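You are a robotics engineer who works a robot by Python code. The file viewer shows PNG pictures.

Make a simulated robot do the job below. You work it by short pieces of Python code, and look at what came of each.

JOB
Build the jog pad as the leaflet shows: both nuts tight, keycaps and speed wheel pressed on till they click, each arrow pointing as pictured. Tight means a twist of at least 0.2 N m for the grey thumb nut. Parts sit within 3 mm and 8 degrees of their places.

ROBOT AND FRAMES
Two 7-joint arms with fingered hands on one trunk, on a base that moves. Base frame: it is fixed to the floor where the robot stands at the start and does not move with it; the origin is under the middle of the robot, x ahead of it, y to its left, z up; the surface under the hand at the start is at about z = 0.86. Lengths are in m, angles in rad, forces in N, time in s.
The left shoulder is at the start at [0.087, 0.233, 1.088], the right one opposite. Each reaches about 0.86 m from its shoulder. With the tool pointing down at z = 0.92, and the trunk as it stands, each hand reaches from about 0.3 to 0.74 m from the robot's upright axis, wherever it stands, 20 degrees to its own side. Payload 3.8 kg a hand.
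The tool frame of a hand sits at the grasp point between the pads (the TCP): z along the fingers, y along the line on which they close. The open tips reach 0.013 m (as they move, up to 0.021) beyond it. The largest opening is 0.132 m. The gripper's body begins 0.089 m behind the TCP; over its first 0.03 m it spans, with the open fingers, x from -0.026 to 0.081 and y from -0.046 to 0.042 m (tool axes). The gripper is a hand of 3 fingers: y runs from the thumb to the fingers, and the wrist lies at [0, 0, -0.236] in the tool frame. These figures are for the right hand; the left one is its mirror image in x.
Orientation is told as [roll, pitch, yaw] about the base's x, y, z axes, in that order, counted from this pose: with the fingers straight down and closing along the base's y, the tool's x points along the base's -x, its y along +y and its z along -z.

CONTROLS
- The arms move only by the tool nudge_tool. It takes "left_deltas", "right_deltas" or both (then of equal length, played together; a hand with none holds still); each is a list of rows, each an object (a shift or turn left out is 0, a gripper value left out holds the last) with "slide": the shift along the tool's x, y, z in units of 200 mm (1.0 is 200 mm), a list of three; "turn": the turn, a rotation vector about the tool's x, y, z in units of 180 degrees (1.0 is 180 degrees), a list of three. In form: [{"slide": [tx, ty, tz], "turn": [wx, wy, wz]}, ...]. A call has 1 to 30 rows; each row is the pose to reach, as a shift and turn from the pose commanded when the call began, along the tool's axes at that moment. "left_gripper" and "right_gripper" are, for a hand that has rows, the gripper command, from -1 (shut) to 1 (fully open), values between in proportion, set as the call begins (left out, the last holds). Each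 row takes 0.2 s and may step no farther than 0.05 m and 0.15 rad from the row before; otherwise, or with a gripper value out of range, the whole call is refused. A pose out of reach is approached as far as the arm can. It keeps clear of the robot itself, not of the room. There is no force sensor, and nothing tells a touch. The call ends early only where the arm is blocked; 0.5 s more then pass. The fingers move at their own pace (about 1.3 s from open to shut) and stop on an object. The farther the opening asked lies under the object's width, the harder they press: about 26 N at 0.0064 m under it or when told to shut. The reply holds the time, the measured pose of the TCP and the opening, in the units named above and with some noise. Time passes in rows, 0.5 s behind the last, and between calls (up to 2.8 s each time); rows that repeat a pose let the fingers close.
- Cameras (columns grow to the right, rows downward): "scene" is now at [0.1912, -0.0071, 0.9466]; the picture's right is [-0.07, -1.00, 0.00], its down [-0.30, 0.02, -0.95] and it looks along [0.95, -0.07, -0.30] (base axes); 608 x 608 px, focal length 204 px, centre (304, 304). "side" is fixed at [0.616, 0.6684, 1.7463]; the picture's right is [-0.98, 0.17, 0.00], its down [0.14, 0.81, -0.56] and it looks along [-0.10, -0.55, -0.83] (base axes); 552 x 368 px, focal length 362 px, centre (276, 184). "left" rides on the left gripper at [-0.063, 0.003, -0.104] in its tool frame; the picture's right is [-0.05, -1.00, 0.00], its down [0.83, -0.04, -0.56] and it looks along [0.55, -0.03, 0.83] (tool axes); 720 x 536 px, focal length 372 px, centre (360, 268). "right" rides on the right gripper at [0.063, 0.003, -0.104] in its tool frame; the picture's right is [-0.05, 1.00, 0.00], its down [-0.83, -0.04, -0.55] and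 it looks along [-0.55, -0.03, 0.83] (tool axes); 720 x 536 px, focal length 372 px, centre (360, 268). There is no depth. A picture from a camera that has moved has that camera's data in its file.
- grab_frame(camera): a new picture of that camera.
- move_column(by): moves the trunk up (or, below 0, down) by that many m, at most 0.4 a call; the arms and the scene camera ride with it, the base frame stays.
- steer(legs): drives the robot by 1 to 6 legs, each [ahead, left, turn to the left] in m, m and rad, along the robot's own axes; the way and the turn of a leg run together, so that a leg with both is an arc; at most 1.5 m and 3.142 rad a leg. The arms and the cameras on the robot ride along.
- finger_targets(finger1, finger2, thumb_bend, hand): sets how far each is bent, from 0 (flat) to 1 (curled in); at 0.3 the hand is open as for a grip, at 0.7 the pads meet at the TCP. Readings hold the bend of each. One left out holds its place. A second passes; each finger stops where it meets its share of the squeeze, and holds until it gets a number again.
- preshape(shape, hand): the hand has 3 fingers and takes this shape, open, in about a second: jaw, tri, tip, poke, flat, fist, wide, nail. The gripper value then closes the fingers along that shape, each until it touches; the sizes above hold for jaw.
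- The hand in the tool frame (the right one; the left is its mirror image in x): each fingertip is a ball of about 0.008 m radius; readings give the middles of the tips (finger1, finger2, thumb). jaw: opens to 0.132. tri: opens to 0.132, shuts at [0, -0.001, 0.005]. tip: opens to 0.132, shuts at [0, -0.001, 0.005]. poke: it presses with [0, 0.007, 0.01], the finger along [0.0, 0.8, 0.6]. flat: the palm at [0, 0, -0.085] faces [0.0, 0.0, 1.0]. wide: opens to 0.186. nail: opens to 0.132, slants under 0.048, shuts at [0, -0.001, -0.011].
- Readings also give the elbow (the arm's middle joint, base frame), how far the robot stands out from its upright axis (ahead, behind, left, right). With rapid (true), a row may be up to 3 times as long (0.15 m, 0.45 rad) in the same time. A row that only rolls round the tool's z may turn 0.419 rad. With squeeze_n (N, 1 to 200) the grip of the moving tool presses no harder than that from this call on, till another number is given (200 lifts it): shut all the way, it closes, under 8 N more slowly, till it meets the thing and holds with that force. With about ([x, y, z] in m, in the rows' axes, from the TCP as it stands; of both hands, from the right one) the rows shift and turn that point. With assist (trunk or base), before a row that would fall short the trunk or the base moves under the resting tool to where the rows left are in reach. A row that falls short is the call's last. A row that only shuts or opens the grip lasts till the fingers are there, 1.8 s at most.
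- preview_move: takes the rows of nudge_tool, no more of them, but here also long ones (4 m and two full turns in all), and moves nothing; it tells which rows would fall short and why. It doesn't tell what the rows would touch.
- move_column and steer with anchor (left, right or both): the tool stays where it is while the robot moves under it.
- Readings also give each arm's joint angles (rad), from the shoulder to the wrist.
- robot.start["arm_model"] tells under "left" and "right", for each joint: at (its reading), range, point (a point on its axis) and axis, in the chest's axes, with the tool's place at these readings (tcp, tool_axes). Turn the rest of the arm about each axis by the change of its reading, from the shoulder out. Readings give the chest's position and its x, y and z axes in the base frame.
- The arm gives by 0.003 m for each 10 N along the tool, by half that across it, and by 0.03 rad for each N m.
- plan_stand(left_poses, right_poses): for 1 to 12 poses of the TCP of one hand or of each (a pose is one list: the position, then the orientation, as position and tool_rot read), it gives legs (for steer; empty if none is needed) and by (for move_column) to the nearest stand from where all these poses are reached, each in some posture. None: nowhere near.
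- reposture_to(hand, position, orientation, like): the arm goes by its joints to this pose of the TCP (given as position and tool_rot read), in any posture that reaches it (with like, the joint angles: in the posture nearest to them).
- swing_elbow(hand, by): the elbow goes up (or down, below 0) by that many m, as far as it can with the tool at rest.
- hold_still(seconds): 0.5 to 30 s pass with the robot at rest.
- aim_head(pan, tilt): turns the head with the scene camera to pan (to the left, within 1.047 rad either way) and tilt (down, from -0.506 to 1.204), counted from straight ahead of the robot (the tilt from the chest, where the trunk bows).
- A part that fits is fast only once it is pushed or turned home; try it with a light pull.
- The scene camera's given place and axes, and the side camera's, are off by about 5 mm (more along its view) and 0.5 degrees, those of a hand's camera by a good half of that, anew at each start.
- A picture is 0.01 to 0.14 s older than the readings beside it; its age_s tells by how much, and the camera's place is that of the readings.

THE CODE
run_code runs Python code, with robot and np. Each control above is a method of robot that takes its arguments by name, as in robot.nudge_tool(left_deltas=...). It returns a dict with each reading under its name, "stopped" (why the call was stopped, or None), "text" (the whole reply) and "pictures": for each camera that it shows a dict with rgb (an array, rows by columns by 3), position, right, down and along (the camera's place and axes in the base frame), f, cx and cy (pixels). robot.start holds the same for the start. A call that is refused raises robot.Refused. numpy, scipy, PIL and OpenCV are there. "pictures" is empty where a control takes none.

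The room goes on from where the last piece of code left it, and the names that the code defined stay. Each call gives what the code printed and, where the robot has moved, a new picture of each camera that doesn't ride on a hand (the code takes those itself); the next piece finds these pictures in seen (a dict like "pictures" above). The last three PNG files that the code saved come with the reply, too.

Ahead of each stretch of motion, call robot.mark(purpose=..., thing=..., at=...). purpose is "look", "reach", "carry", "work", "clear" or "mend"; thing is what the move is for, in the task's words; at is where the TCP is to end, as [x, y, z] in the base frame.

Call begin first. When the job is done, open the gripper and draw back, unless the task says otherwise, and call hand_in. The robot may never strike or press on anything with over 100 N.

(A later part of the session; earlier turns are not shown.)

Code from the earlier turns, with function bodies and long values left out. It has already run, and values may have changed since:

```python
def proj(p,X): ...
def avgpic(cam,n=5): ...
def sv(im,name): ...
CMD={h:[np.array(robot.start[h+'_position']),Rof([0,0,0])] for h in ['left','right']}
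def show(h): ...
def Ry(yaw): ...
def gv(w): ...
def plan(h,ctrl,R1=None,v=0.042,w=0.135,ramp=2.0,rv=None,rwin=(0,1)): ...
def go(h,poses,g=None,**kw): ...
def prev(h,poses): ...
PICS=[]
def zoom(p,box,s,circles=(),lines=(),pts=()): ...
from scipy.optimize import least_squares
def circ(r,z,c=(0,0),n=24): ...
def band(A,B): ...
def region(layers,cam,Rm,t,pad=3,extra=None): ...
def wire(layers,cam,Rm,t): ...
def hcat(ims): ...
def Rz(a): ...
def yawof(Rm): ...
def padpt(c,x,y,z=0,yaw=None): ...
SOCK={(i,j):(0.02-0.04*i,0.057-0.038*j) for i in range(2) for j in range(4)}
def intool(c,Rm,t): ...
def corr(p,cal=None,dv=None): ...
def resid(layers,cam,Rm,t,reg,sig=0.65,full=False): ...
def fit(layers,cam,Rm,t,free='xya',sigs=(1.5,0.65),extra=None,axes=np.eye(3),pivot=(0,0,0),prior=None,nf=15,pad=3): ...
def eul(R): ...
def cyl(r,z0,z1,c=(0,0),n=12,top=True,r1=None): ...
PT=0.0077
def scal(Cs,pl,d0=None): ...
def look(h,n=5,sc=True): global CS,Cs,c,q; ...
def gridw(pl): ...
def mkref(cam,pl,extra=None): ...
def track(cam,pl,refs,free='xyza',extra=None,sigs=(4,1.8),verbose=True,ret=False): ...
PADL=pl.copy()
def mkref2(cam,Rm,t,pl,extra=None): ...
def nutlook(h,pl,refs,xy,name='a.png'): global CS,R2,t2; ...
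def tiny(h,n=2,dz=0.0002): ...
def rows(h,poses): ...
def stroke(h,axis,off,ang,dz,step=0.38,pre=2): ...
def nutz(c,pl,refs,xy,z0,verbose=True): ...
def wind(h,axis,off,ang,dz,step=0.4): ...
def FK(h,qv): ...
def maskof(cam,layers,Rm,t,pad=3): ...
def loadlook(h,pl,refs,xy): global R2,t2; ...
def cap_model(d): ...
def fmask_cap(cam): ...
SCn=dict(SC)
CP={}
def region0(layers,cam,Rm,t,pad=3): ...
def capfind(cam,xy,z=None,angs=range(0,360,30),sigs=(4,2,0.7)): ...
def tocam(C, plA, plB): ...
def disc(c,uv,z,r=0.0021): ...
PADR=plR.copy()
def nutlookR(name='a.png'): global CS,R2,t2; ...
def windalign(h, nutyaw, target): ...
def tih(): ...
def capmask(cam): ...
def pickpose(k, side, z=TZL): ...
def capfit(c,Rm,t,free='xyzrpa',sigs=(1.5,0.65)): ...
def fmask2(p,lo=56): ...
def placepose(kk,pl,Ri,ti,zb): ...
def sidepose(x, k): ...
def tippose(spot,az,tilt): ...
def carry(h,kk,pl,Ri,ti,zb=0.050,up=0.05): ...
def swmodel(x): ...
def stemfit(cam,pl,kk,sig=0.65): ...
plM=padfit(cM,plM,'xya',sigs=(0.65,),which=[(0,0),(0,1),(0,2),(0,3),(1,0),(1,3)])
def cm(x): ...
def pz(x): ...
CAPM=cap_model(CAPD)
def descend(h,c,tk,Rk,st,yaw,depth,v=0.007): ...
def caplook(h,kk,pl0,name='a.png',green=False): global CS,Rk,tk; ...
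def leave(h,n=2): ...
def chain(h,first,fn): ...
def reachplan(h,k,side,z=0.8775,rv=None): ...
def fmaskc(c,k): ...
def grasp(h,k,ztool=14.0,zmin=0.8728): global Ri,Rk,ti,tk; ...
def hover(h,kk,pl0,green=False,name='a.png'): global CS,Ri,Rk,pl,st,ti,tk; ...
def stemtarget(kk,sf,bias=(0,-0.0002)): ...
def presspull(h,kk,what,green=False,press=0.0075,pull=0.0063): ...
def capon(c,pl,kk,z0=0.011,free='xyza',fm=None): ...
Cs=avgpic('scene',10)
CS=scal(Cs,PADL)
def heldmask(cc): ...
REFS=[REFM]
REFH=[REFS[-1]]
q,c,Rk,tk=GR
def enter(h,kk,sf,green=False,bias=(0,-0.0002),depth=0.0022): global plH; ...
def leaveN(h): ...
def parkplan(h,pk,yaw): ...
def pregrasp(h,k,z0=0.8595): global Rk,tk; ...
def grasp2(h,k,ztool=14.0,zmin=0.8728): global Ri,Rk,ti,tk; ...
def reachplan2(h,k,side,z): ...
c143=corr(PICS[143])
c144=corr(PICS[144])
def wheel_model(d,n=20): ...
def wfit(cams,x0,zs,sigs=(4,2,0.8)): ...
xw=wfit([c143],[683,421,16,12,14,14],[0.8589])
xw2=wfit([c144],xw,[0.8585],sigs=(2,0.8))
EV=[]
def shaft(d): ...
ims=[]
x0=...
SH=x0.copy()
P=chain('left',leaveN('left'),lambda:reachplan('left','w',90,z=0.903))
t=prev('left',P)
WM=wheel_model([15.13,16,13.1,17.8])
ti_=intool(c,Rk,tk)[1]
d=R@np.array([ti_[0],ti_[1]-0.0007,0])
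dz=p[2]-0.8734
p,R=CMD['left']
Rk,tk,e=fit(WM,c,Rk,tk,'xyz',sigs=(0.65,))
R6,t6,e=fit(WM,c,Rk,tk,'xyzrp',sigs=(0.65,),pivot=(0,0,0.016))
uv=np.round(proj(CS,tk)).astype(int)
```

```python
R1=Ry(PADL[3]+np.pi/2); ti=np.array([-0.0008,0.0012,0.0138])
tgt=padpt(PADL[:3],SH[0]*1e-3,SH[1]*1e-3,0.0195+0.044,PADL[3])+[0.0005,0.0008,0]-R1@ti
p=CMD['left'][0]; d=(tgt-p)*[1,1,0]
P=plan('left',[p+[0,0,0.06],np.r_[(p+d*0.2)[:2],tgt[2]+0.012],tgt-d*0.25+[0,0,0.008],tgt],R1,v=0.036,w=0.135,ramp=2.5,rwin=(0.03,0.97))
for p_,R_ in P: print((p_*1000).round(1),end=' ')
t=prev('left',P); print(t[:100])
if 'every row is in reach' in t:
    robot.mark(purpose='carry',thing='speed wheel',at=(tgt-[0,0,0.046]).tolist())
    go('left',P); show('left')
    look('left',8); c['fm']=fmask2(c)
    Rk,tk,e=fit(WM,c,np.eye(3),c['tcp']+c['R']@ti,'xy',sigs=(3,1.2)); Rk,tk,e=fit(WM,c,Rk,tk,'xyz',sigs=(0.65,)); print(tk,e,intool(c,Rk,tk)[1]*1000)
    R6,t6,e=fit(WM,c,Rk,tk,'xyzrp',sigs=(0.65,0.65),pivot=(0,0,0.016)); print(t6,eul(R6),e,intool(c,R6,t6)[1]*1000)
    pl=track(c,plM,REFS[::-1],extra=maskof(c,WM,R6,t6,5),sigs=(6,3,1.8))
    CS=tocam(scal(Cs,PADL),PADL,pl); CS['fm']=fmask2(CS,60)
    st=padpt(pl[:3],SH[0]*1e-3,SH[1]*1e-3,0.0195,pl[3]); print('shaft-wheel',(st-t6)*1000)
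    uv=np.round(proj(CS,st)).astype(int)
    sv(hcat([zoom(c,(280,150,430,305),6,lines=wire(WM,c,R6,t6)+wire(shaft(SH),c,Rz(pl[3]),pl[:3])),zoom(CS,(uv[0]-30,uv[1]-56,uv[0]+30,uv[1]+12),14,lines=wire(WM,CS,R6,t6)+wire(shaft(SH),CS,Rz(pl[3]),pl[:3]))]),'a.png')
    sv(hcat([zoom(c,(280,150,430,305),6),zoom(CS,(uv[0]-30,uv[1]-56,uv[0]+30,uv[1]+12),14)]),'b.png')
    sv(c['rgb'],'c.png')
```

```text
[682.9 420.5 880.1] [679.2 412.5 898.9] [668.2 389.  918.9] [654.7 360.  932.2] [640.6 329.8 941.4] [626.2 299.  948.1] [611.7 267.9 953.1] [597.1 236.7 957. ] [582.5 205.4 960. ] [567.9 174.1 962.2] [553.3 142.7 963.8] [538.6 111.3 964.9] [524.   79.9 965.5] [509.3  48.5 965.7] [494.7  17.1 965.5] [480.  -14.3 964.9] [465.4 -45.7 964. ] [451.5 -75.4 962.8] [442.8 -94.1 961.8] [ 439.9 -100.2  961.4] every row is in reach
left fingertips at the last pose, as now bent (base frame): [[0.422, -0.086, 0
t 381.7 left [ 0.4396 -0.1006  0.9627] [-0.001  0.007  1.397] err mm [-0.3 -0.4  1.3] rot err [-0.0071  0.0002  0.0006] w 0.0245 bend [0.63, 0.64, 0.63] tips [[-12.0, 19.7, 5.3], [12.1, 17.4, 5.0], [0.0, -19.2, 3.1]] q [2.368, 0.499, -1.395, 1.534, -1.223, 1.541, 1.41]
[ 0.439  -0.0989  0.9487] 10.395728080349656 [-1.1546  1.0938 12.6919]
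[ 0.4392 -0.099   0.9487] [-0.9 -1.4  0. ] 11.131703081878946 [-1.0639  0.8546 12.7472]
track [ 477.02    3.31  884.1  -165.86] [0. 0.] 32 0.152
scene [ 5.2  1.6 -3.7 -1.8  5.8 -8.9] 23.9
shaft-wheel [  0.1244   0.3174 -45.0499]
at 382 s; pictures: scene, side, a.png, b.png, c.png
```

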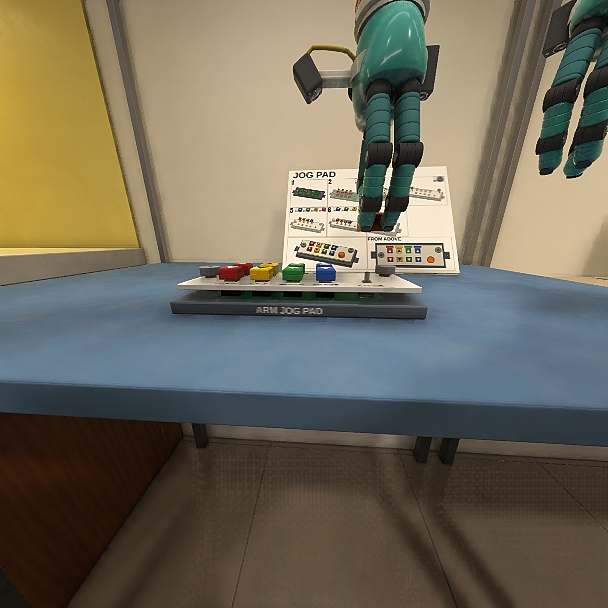

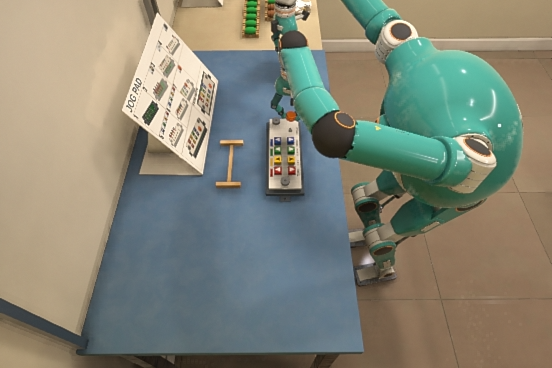

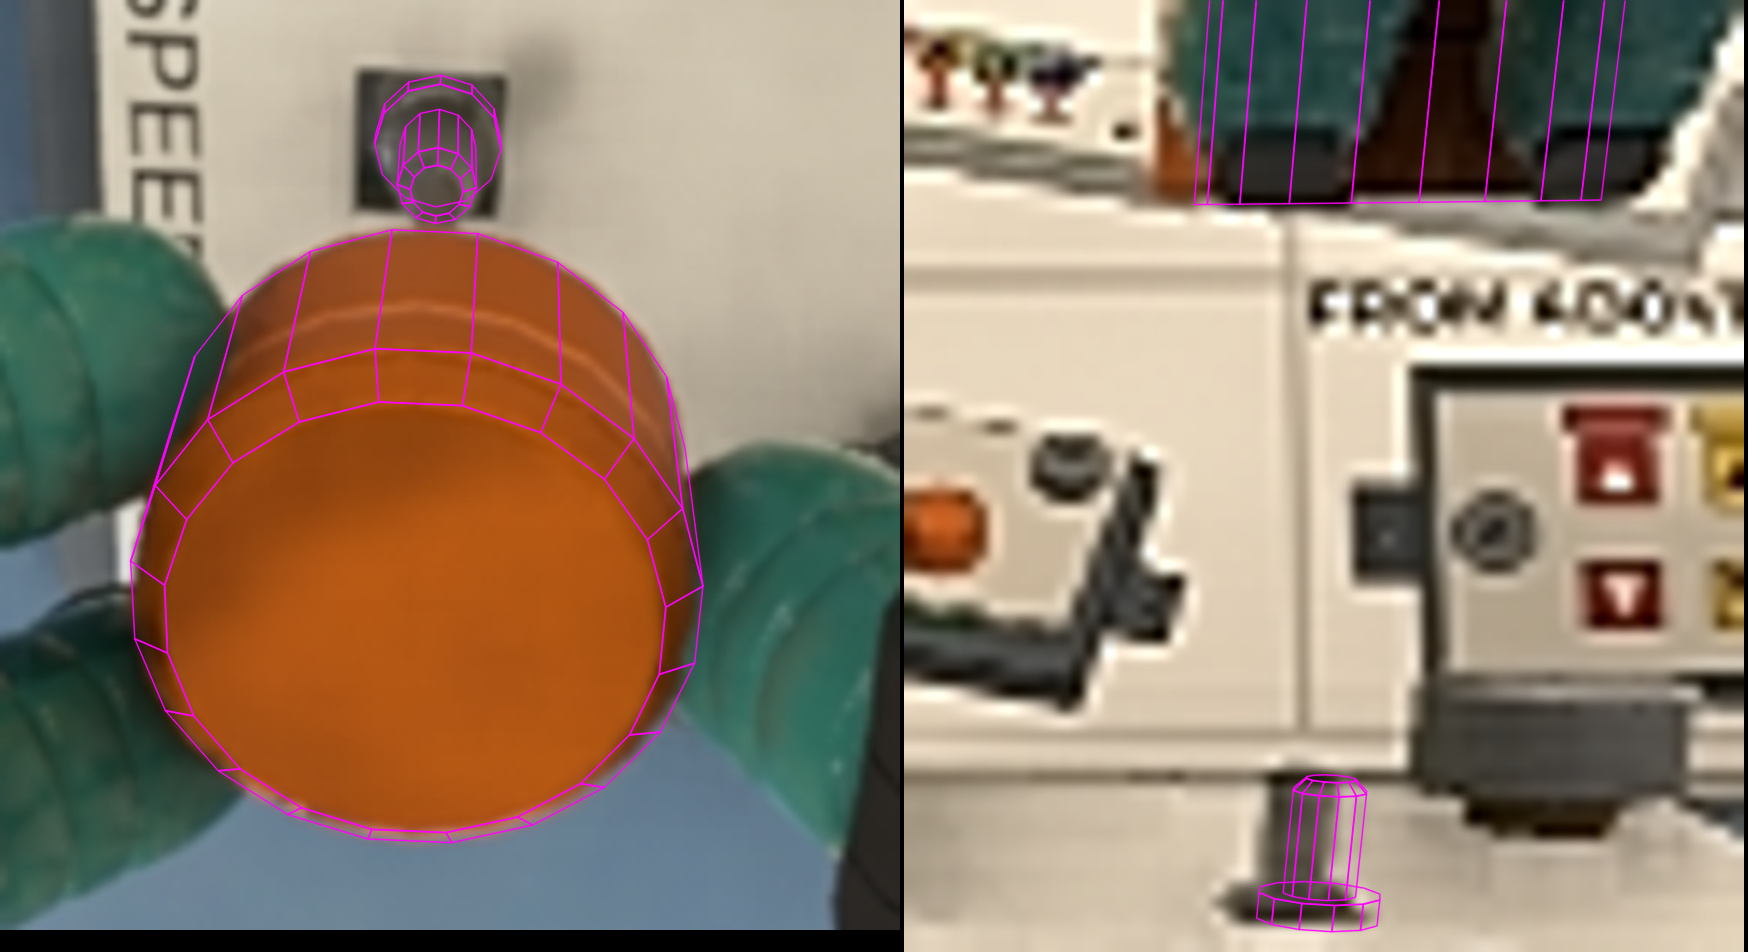

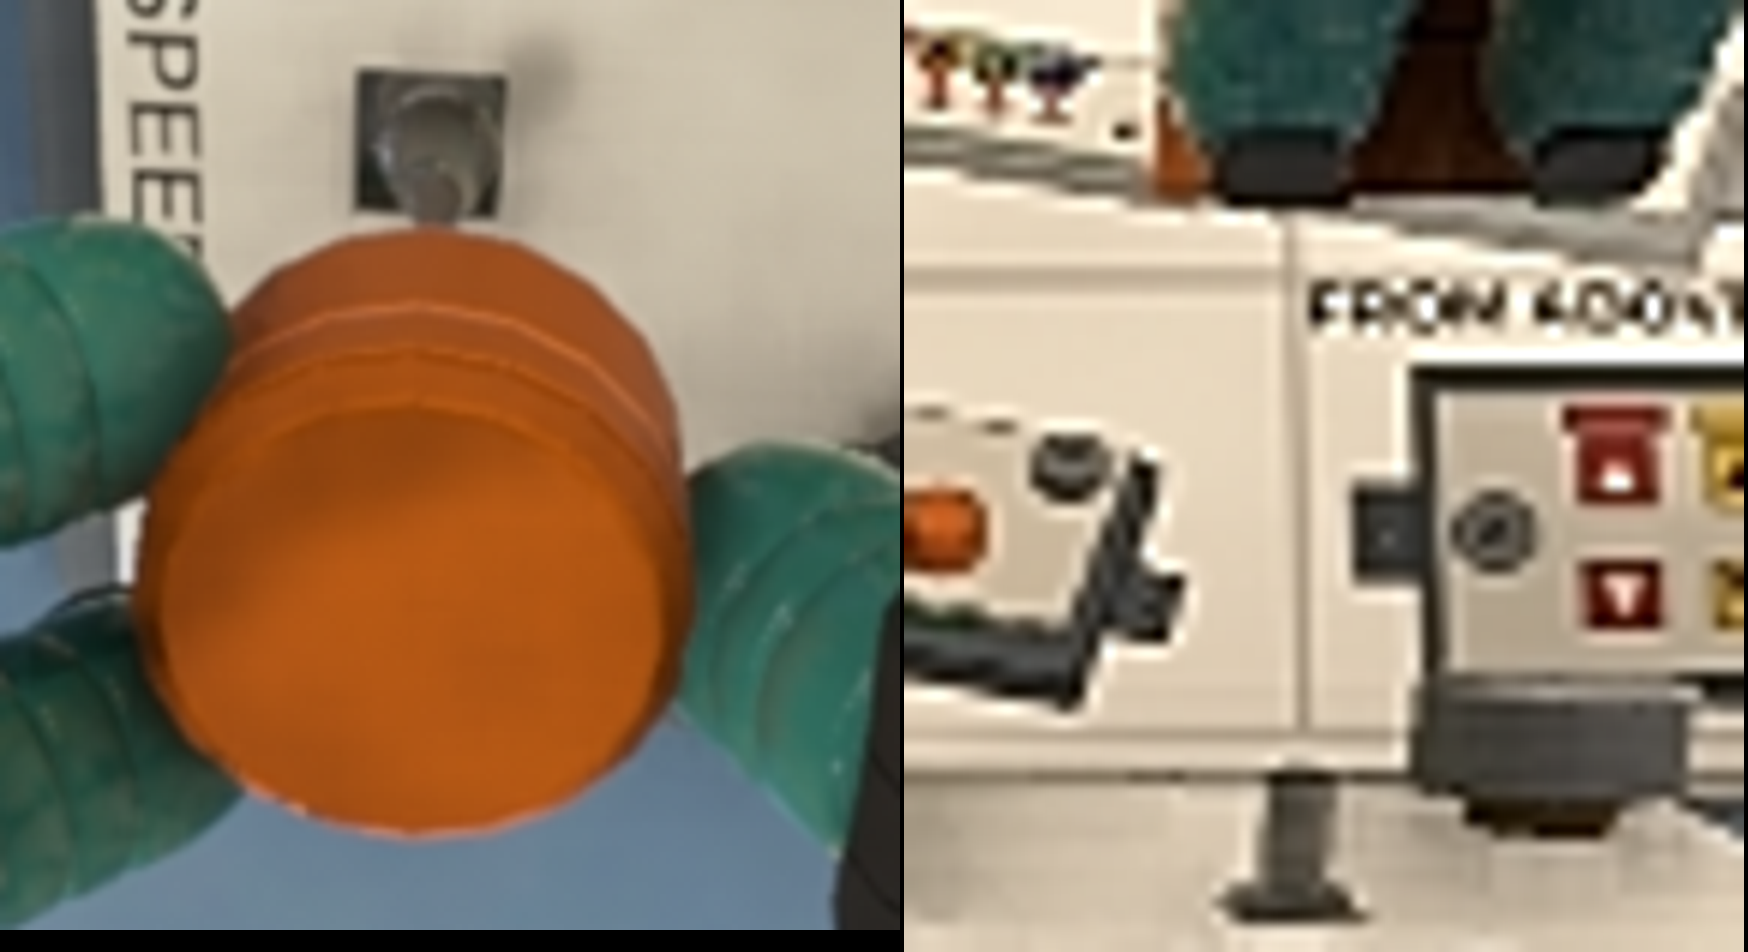

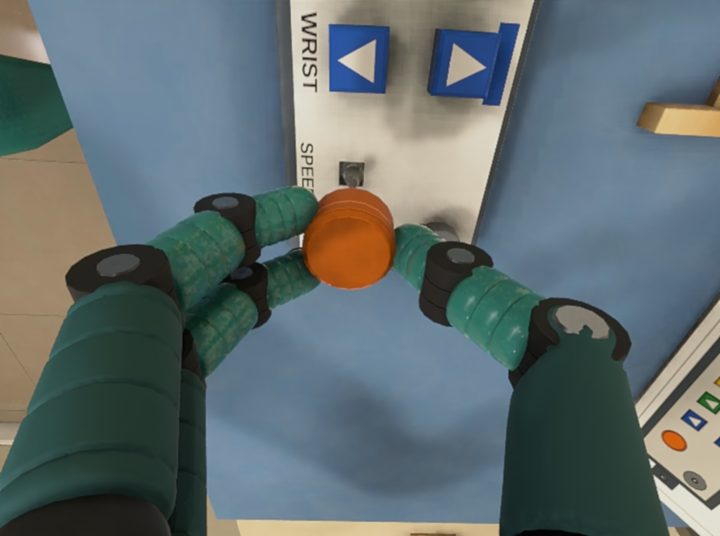

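```python
WM=wheel_model([15.1,16,13.1,17.9])
best=None
for a in (0,6,12):
    R_,t_,e=fit(WM,c,Rz(np.radians(a)),np.r_[tk[:2],c['tcp'][2]-0.0136],'xya',sigs=(1.2,0.65)); print(a,t_,eul(R_),e)
    if best is None or e<best[2]: best=(R_,t_,e)
Rk,tk,e=best
R6,t6,e=fit(WM,c,Rk,tk,'xyrpa',sigs=(0.65,0.65),pivot=(0,0,0.016)); print(t6,eul(R6),e,intool(c,R6,t6)[1]*1000)
R7,t7,e=fit(WM,c,R6,t6,'xyzrpa',sigs=(0.65,0.65),pivot=(0,0,0.016)); print(t7,eul(R7),e,intool(c,R7,t7)[1]*1000)
fm=c['fm']; c['fm']=fm|maskof(c,WM,R6,t6,2)
Rs,ts,e=fit(shaft(SH),c,Rz(pl[3]),pl[:3],'xy',sigs=(1.2,0.65)); c['fm']=fm; print('shaft off',(ts-pl[:3])*1000,e)
plw=track(c,pl,[mkref(EV[2][0],EV[2][1],heldmask(EV[2][0]))]+REFS[::-1],extra=maskof(c,WM,R6,t6,5),sigs=(3,1.8))
print(padpt(plw[:3],SH[0]*1e-3,SH[1]*1e-3,0.0195,plw[3]),st)
for kk in ((0,3),(1,3)): capon(c,pl,kk,free='xya'); capon(c,pl,kk)
sv(zoom(c,(280,150,430,305),8,lines=wire(WM,c,R6,t6)+wire(shaft(SH),c,Rs,ts)),'a.png')
```

```text
0 [ 0.4389 -0.0993  0.9478] [0.  0.  7.4] 10.287574827793051
6 [ 0.4389 -0.0993  0.9478] [0.  0.  7.4] 10.277165644187326
12 [ 0.4389 -0.0993  0.9478] [0.  0.  7.4] 10.257568976000785
[ 0.4392 -0.0993  0.9478] [-0.7 -1.1  7.9] 10.428061443600436 [-0.7811  0.8596 13.5957]
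[ 0.4392 -0.099   0.9487] [-1.  -0.8  7.7] 10.117434508986937 [-1.1198  0.8841 12.7072]
shaft off [-0.0391 -0.7794  0.    ] 18.024309794260432
track [ 477.1     2.97  884.09 -167.34] [0. 0.] 39 0.19
[ 0.4393 -0.099   0.9036] [ 0.4394 -0.0987  0.9036]
(0, 3) off [ 0.21 -1.36 11.  ] [ 0.   0.  -0.6] 9.0
(0, 3) off [ 0.5  -1.45  9.84] [ 0.   0.  -0.6] 8.9
(1, 3) off [ 0.11 -1.53 11.  ] [  0.    0.  180.7] 7.6
(1, 3) off [ 0.08 -1.69  9.11] [  0.    0.  180.6] 6.9
at 382 s; pictures: a.png
```

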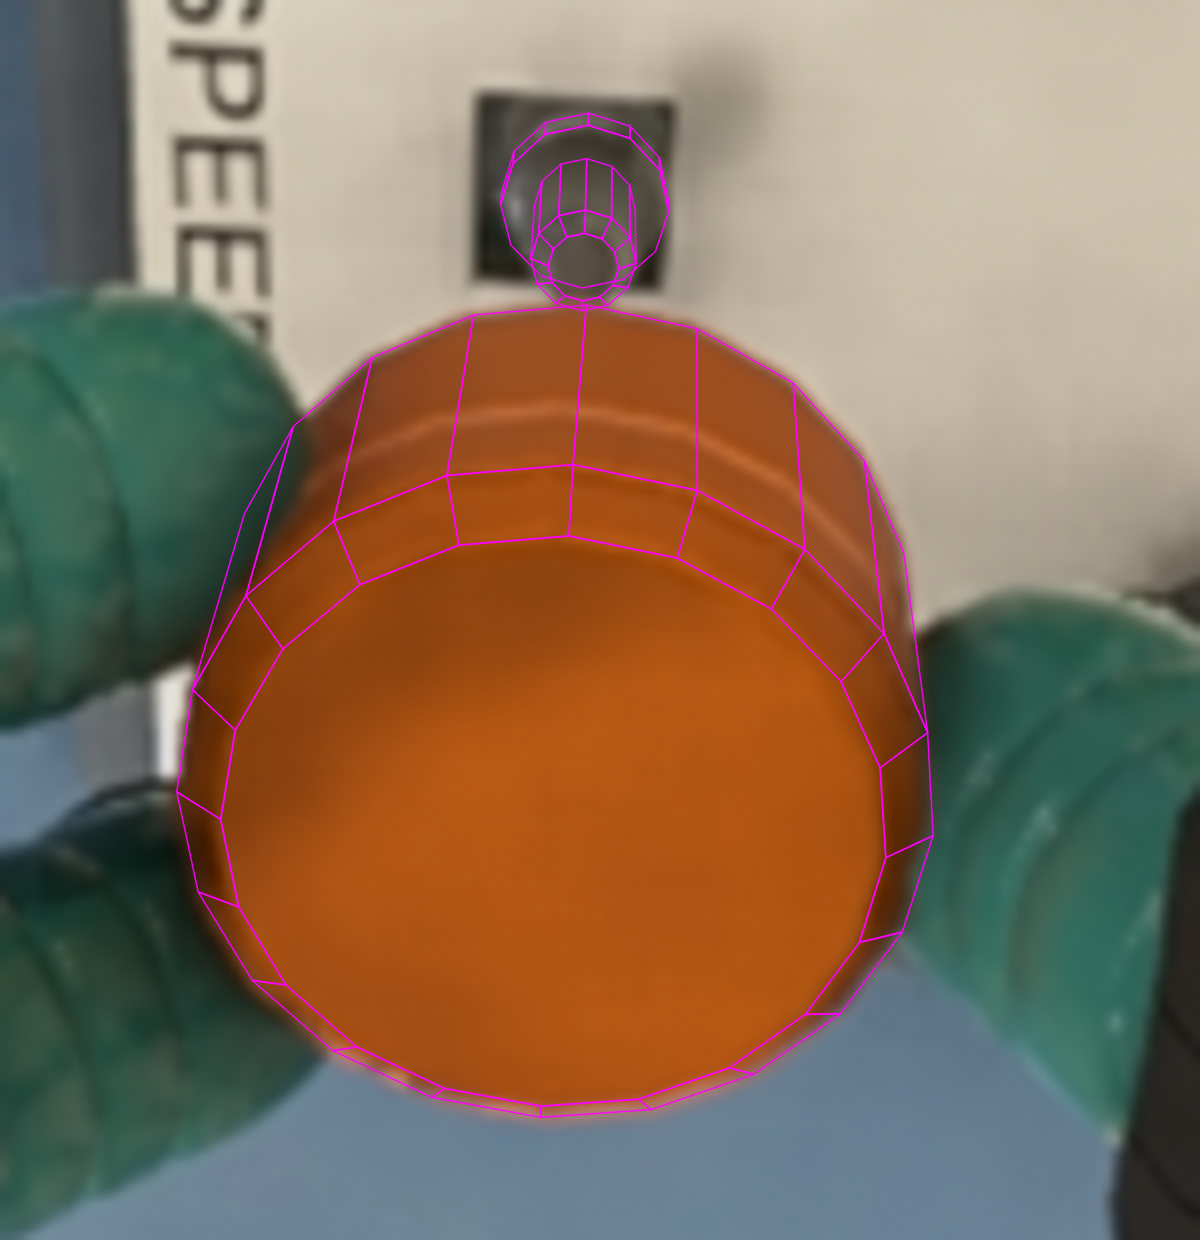

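```python
Ri,ti=intool(c,R6,t6); plH=pl.copy(); REFH[:]=[mkref(c,pl,maskof(c,WM,R6,t6,5))]
SHo=np.array([SH[0],SH[1]-0.75,SH[2],SH[3]])
def wheellook(name):
    global Rk,tk
    look('left'); c['fm']=fmask2(c)
    Rk,tk,e=fit(WM,c,c['R']@Ri,c['tcp']+c['R']@ti,'xy',sigs=(2,0.65),pivot=(0,0,0.016))
    R_,t_,e6=fit(WM,c,Rk,tk,'xyzrp',sigs=(0.65,),pivot=(0,0,0.016))
    pt=track(c,plH,REFH+REFS[::-1],extra=maskof(c,WM,Rk,tk,5),sigs=(6,3,1.8))
    s0=padpt(plH[:3],SHo[0]*1e-3,SHo[1]*1e-3,0,plH[3]); sx=padpt(pt[:3],SHo[0]*1e-3,SHo[1]*1e-3,0,pt[3])
    top=tk+Rk@[0,0,0.0179]; d=top-c['position']; k=((sx[:2]-c['position'][:2])@d[:2])/(d[:2]@d[:2]); Xn=c['position']+k*d
    print('shift in hand',((intool(c,Rk,tk)[1]-ti)*1000).round(2),'6dof',(intool(c,R_,t_)[1]*1000).round(1),eul(R_),'| hand off',((s0-sx)*1000).round(2),'| bottom: by hand',round((tk[2]-pt[2])*1000,2),'by ray',round((Xn[2]-0.0179-pt[2])*1000,2),'xy off',((tk-sx)[:2]*1000).round(2))
    C2=scal(Cs,PADL); uv=np.round(proj(C2,padpt(PADL[:3],-0.02,-0.105,0.018,PADL[3]))).astype(int)
    sv(hcat([zoom(c,(230,100,490,360),3),zoom(C2,(uv[0]-30,uv[1]-25,uv[0]+30,uv[1]+18),18)]),name); return pt
p,R=CMD['left']; tg=np.r_[ts[:2]+(st-pl[:3])[:2]+[0,-0.0002],st[2]-0.0028]-(t6-p); print((tg-p)*1000)
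go('left',plan('left',[np.r_[tg[:2],p[2]-0.012],np.r_[tg[:2],p[2]-0.028],tg],R,v=0.008)); show('left')
pt=wheellook('a.png')
```

```text
[  0.1392  -0.3843 -47.0013]
t 383.5 left [ 0.4395 -0.1003  0.9167] [-0.001  0.007  1.397] err mm [-0.5  0.3  2.3] rot err [-0.0071  0.0002  0.0006] w 0.0236 bend [0.64, 0.65, 0.63] tips [[-11.7, 17.9, 5.2], [11.5, 17.5, 4.0], [0.0, -20.5, 4.5]] q [2.302, 0.483, -1.438, 1.574, -1.29, 1.47, 1.436]
track [ 477.31    2.03  883.69 -176.97] [0. 0.] 35 0.215
shift in hand [ 0.4  -1.06 -0.  ] 6dof [-0.7  0.8 12.4] [-1.5  3.6  7.9] | hand off [0.85 0.86 0.41] | bottom: by hand 17.11 by ray 16.39 xy off [1.9  0.04]
scene [ 5.1  2.  -3.5 -2.5  6.2 -8.2] 24.0
at 384 s; pictures: scene, side, a.png
```

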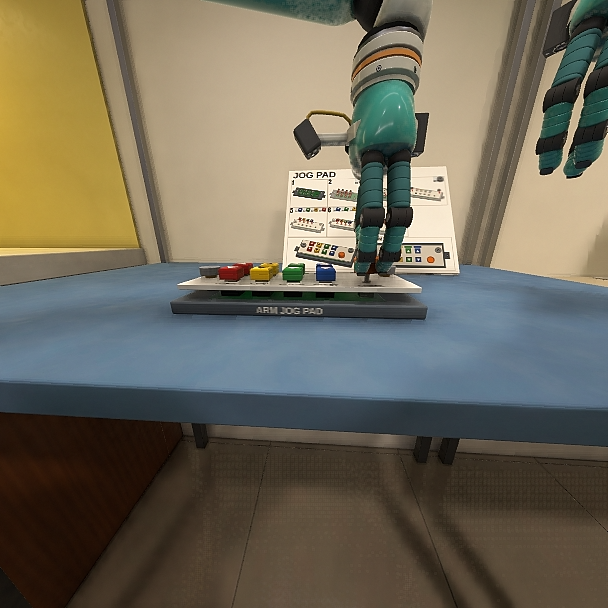

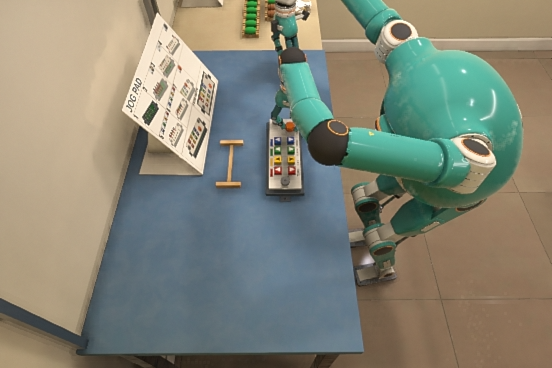

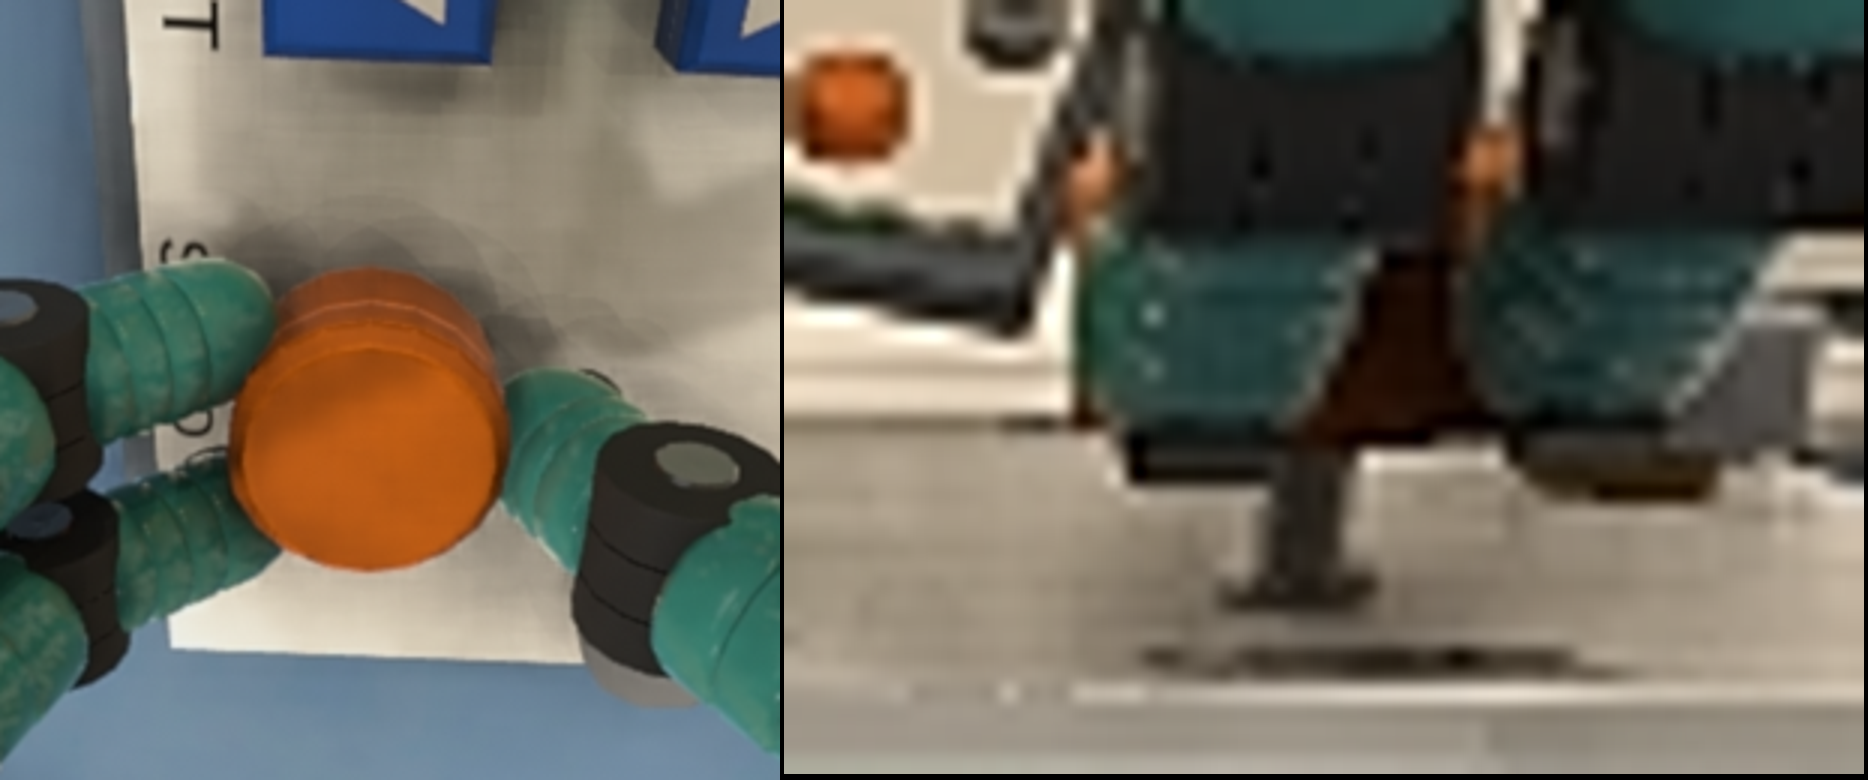

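```python
look('left',8); c['fm']=fmask2(c); cE=c; CsE=Cs
cH=corr(PICS[-3]); print([ (p_['id'],(p_['cmd'][0]*1000).round(1)) for p_ in PICS[-4:]])
R_,t_,e=fit(WM,c,c['R']@Ri,c['tcp']+c['R']@ti,'xyzrp',sigs=(1.5,0.65,0.65),pivot=(0,0,0.016)); print(t_,eul(R_),e,intool(c,R_,t_)[1]*1000); RwE,twE=R_,t_
for cc in (cH,cE):
    cc['fm']=fmask2(cc)
    for kk in ((1,3),(0,3)):
        Rr,tt,e=fit(CAPM,cc,Rz(PADL[3]+(np.pi if kk[0] else 0)),padpt(PADL[:3],*SOCK[kk],0.0105,PADL[3]),'xya',sigs=(3,1.2,0.65)); Rr,tt,e=fit(CAPM,cc,Rr,tt,'xyza',sigs=(0.65,),pivot=(0,0,0.013)); print(kk,(tt*1000).round(2),eul(Rr),round(e,1))
ex=maskof(c,WM,R_,t_,6)
for refs in (REFH,REFS[::-1],[mkref(EV[2][0],EV[2][1],heldmask(EV[2][0]))]):
    pt=track(c,plH,refs,extra=ex,sigs=(6,3,1.8))
    if pt is not None: print('   shaft at',(padpt(pt[:3],SHo[0]*1e-3,SHo[1]*1e-3,0.0195,pt[3])*1000).round(2))
print('hover shaft',(padpt(plH[:3],SHo[0]*1e-3,SHo[1]*1e-3,0.0195,plH[3])*1000).round(2))
C2=scal(Cs,PADL); C2['rgb']=np.clip((C2['rgb']/255.)**0.6*255,0,255).astype(np.uint8)
Rs2,ts2,e=fit(shaft(SH),dict(C2,fm=np.zeros(C2['rgb'].shape[:2],bool)),Rz(PADL[3]),PADL[:3]+[0,0.002,0],'y',sigs=(1,0.6)); print(ts2-PADL[:3],e)
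s0=padpt(PADL[:3]+[0,0.0022,0],SH[0]*1e-3,SH[1]*1e-3,0,PADL[3]); uv=np.round(proj(C2,s0+[0,0,0.018])).astype(int)
sv(hcat([zoom(C2,(uv[0]-20,uv[1]-22,uv[0]+28,uv[1]+14),20,lines=wire(WM,C2,RwE,s0+[0,0,z])+wire(shaft(SH),C2,Rz(PADL[3]),PADL[:3]+[0,0.0022,0])) for z in (0.0167,0.0195)]),'a.png')
sv(zoom(c,(280,165,430,305),8,lines=wire(WM,c,R_,t_)),'b.png')
sv(c['rgb'],'c.png')
```

```text
[(175, array([683.2, 421.1, 873.1])), (176, array([ 439.9, -100.2,  961.4])), (177, array([ 440. , -100.6,  914.4])), (178, array([ 440. , -100.6,  914.4]))]
[ 0.4389 -0.0996  0.9026] [-1.5  5.   7.9] 7.108836213854091 [-0.8412  1.2644 11.8226]
(1, 3) [447.68 -51.28 893.22] [  0.    0.  171.1] 6.9
(0, 3) [487.58 -57.71 893.95] [  0.    0.  -10.1] 8.9
(1, 3) [447.26 -52.04 892.74] [  0.   0. 171.] 7.1
(0, 3) [487.32 -58.51 892.87] [  0.   0. -10.] 9.1
track [ 476.67    2.5   883.08 -167.15] [0. 0.] 23 0.161
   shaft at [ 438.76 -100.24  902.58]
track [ 477.31    2.06  883.8  -177.23] [0. 0.] 33 0.232
   shaft at [ 438.36 -100.28  903.3 ]
track [ 476.97    1.87  882.88 -170.86] [0. 0.] 13 0.161
   shaft at [ 438.68 -100.73  902.38]
hover shaft [439.24 -99.47 903.6 ]
scene [ 5.1  2.  -3.5 -2.4  6.2 -8.2] 24.0
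[0.     0.0021 0.    ] 29.310748538641437
at 384 s; pictures: a.png, b.png, c.png
```

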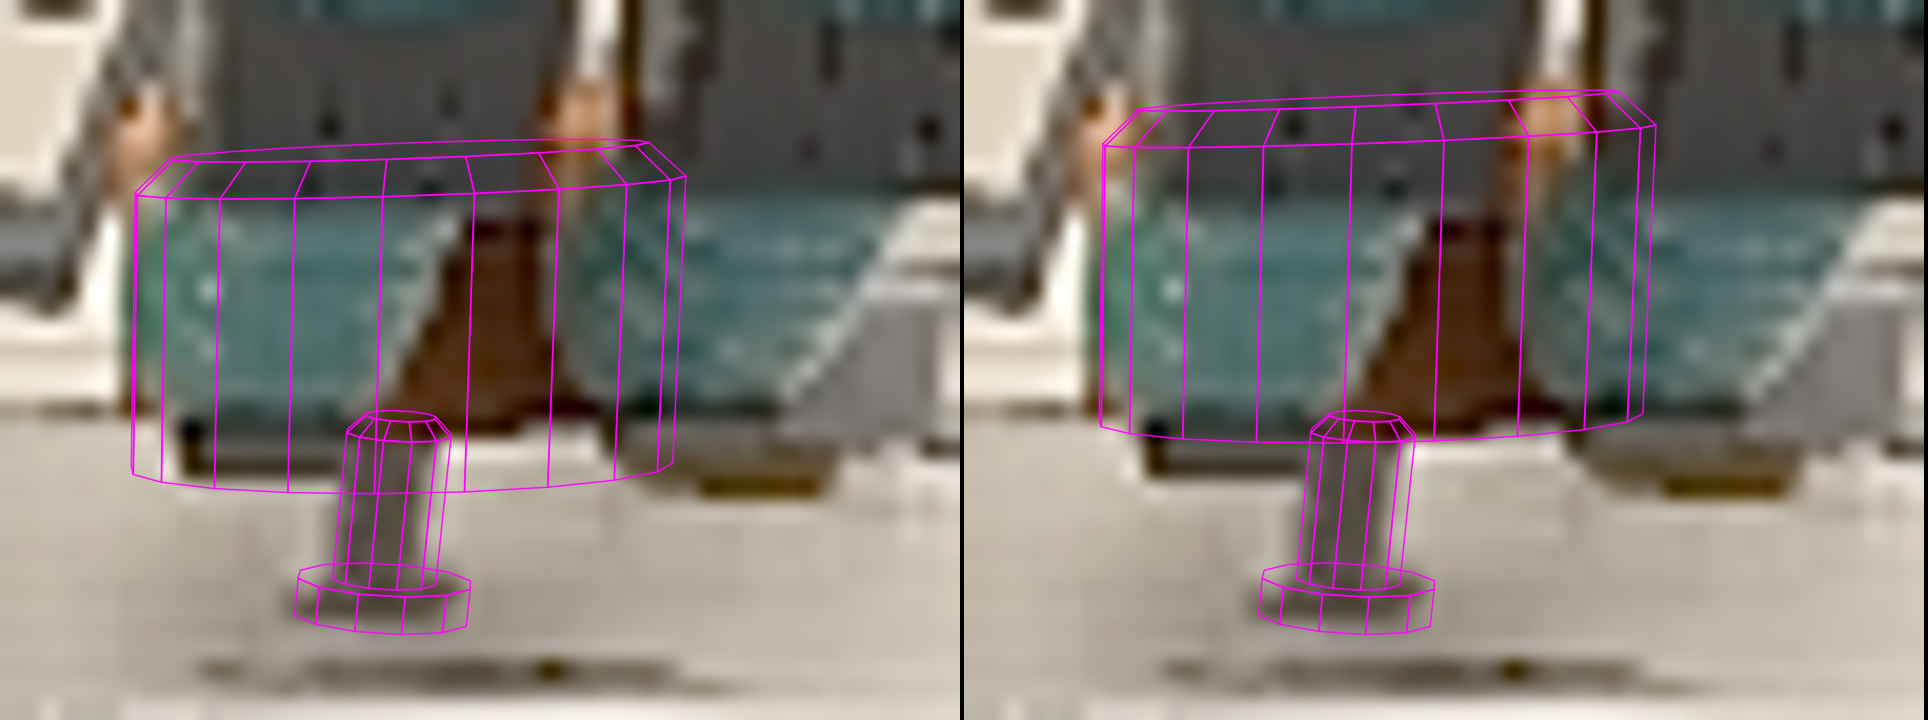

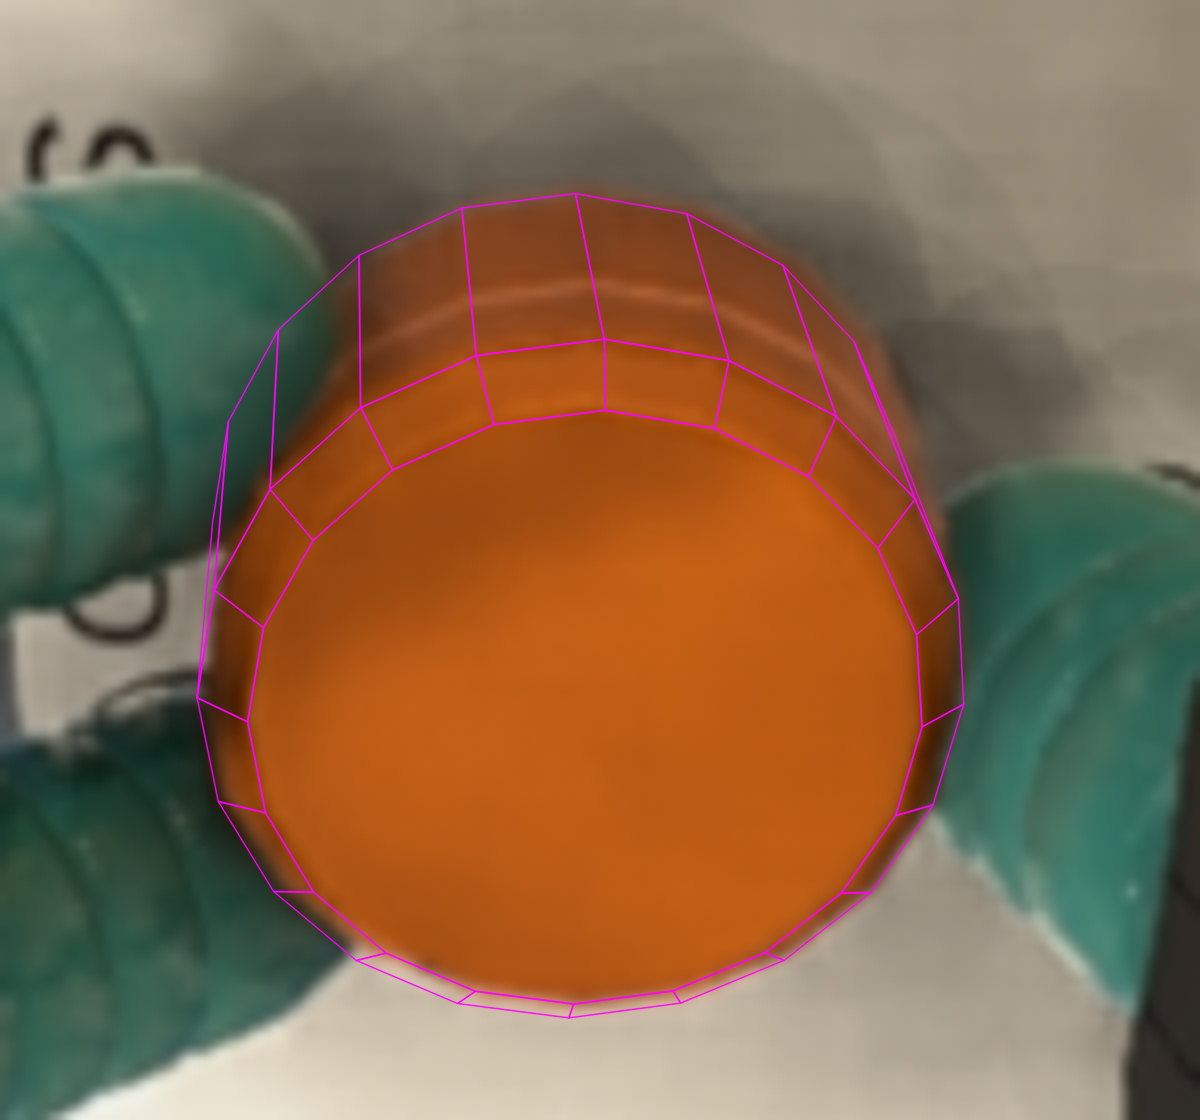

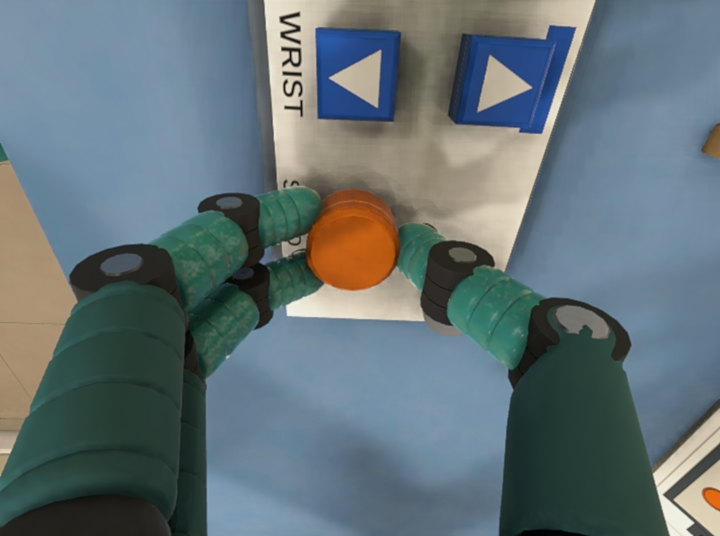

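```python
p,R=CMD['left']
robot.mark(purpose='mend',thing='speed wheel: centre over the shaft',at=(p+[-0.0007,-0.0006,0.0036]).tolist())
go('left',[(p+np.array([-0.0001,-0.0001,0.002]),R),(p+np.array([-0.0007,-0.0006,0.0036]),R)]); show('left')
look('left',10); c['fm']=fmask2(c); cF=c; CsF=Cs
R_,t_,e=fit(WM,c,c['R']@Ri,c['tcp']+c['R']@ti,'xyzrp',sigs=(1.5,0.65,0.65),pivot=(0,0,0.016)); print(t_,eul(R_),e,intool(c,R_,t_)[1]*1000); RwF,twF=R_,t_
for kk in ((1,3),(0,3)):
    Rr,tt,e=fit(CAPM,c,Rz(PADL[3]+(np.pi if kk[0] else 0)),padpt(PADL[:3],*SOCK[kk],0.0105,PADL[3]),'xya',sigs=(3,1.2,0.65)); Rr,tt,e=fit(CAPM,c,Rr,tt,'xyza',sigs=(0.65,),pivot=(0,0,0.013)); print(kk,(tt*1000).round(2),eul(Rr),round(e,1))
ex=maskof(c,WM,R_,t_,6); REF152=mkref(EV[2][0],EV[2][1],heldmask(EV[2][0]))
for refs in (REFH,REFS[::-1],[REF152]):
    pt=track(c,plH,refs,extra=ex,sigs=(6,3,1.8))
    if pt is not None: print('   shaft at',(padpt(pt[:3],SHo[0]*1e-3,SHo[1]*1e-3,0.0195,pt[3])*1000).round(2))
C2=scal(Cs,PADL); C2['rgb']=np.clip((C2['rgb']/255.)**0.6*255,0,255).astype(np.uint8)
s0=padpt(PADL[:3]+[0,0.003,0.0008],SH[0]*1e-3,SH[1]*1e-3,0,PADL[3]); uv=np.round(proj(C2,s0+[0,0,0.018])).astype(int)
sv(hcat([zoom(C2,(uv[0]-20,uv[1]-22,uv[0]+28,uv[1]+14),20,lines=L) for L in (wire(WM,C2,RwF,s0+[0,0,0.021])+wire(shaft(SH),C2,Rz(PADL[3]),PADL[:3]+[0,0.003,0.0008]),[])]),'a.png')
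sv(hcat([zoom(c,(290,170,420,300),7,lines=wire(WM,c,R_,t_)),zoom(c,(290,170,420,300),7)]),'b.png')
SCn['rgb']=avgpic('side',8)['rgb']; sv(zoom(SCn,(265,105,315,150),20),'c.png')
```

```text
t 384.2 left [ 0.4385 -0.1035  0.9186] [-0.001  0.007  1.397] err mm [-0.8 -2.3  0.6] rot err [-0.0071  0.0002  0.0006] w 0.0231 bend [0.64, 0.65, 0.63] tips [[-11.7, 17.9, 5.2], [11.5, 17.5, 4.0], [-0.4, -18.9, 3.7]] q [2.306, 0.482, -1.436, 1.571, -1.286, 1.475, 1.435]
[ 0.4378 -0.1     0.9057] [-1.2  5.4  8. ] 7.409265840526358 [-0.9465  1.7102 12.25  ]
(1, 3) [446.76 -51.55 894.68] [  0.   0. 171.] 6.8
(0, 3) [486.82 -58.04 894.72] [  0.   0. -10.] 8.9
track [ 476.11    3.    884.94 -166.07] [0. 0.] 26 0.146
   shaft at [438.31 -99.77 904.44]
track [ 476.6     2.68  885.5  -173.35] [0. 0.] 30 0.193
   shaft at [438.05 -99.81 905.  ]
track [ 476.34    2.42  884.7  -168.93] [0. 0.] 15 0.149
   shaft at [ 438.25 -100.24  904.2 ]
scene [ 5.1  2.  -3.5 -2.4  6.2 -8.3] 23.9
at 384 s; pictures: scene, side, a.png, b.png, c.png
```

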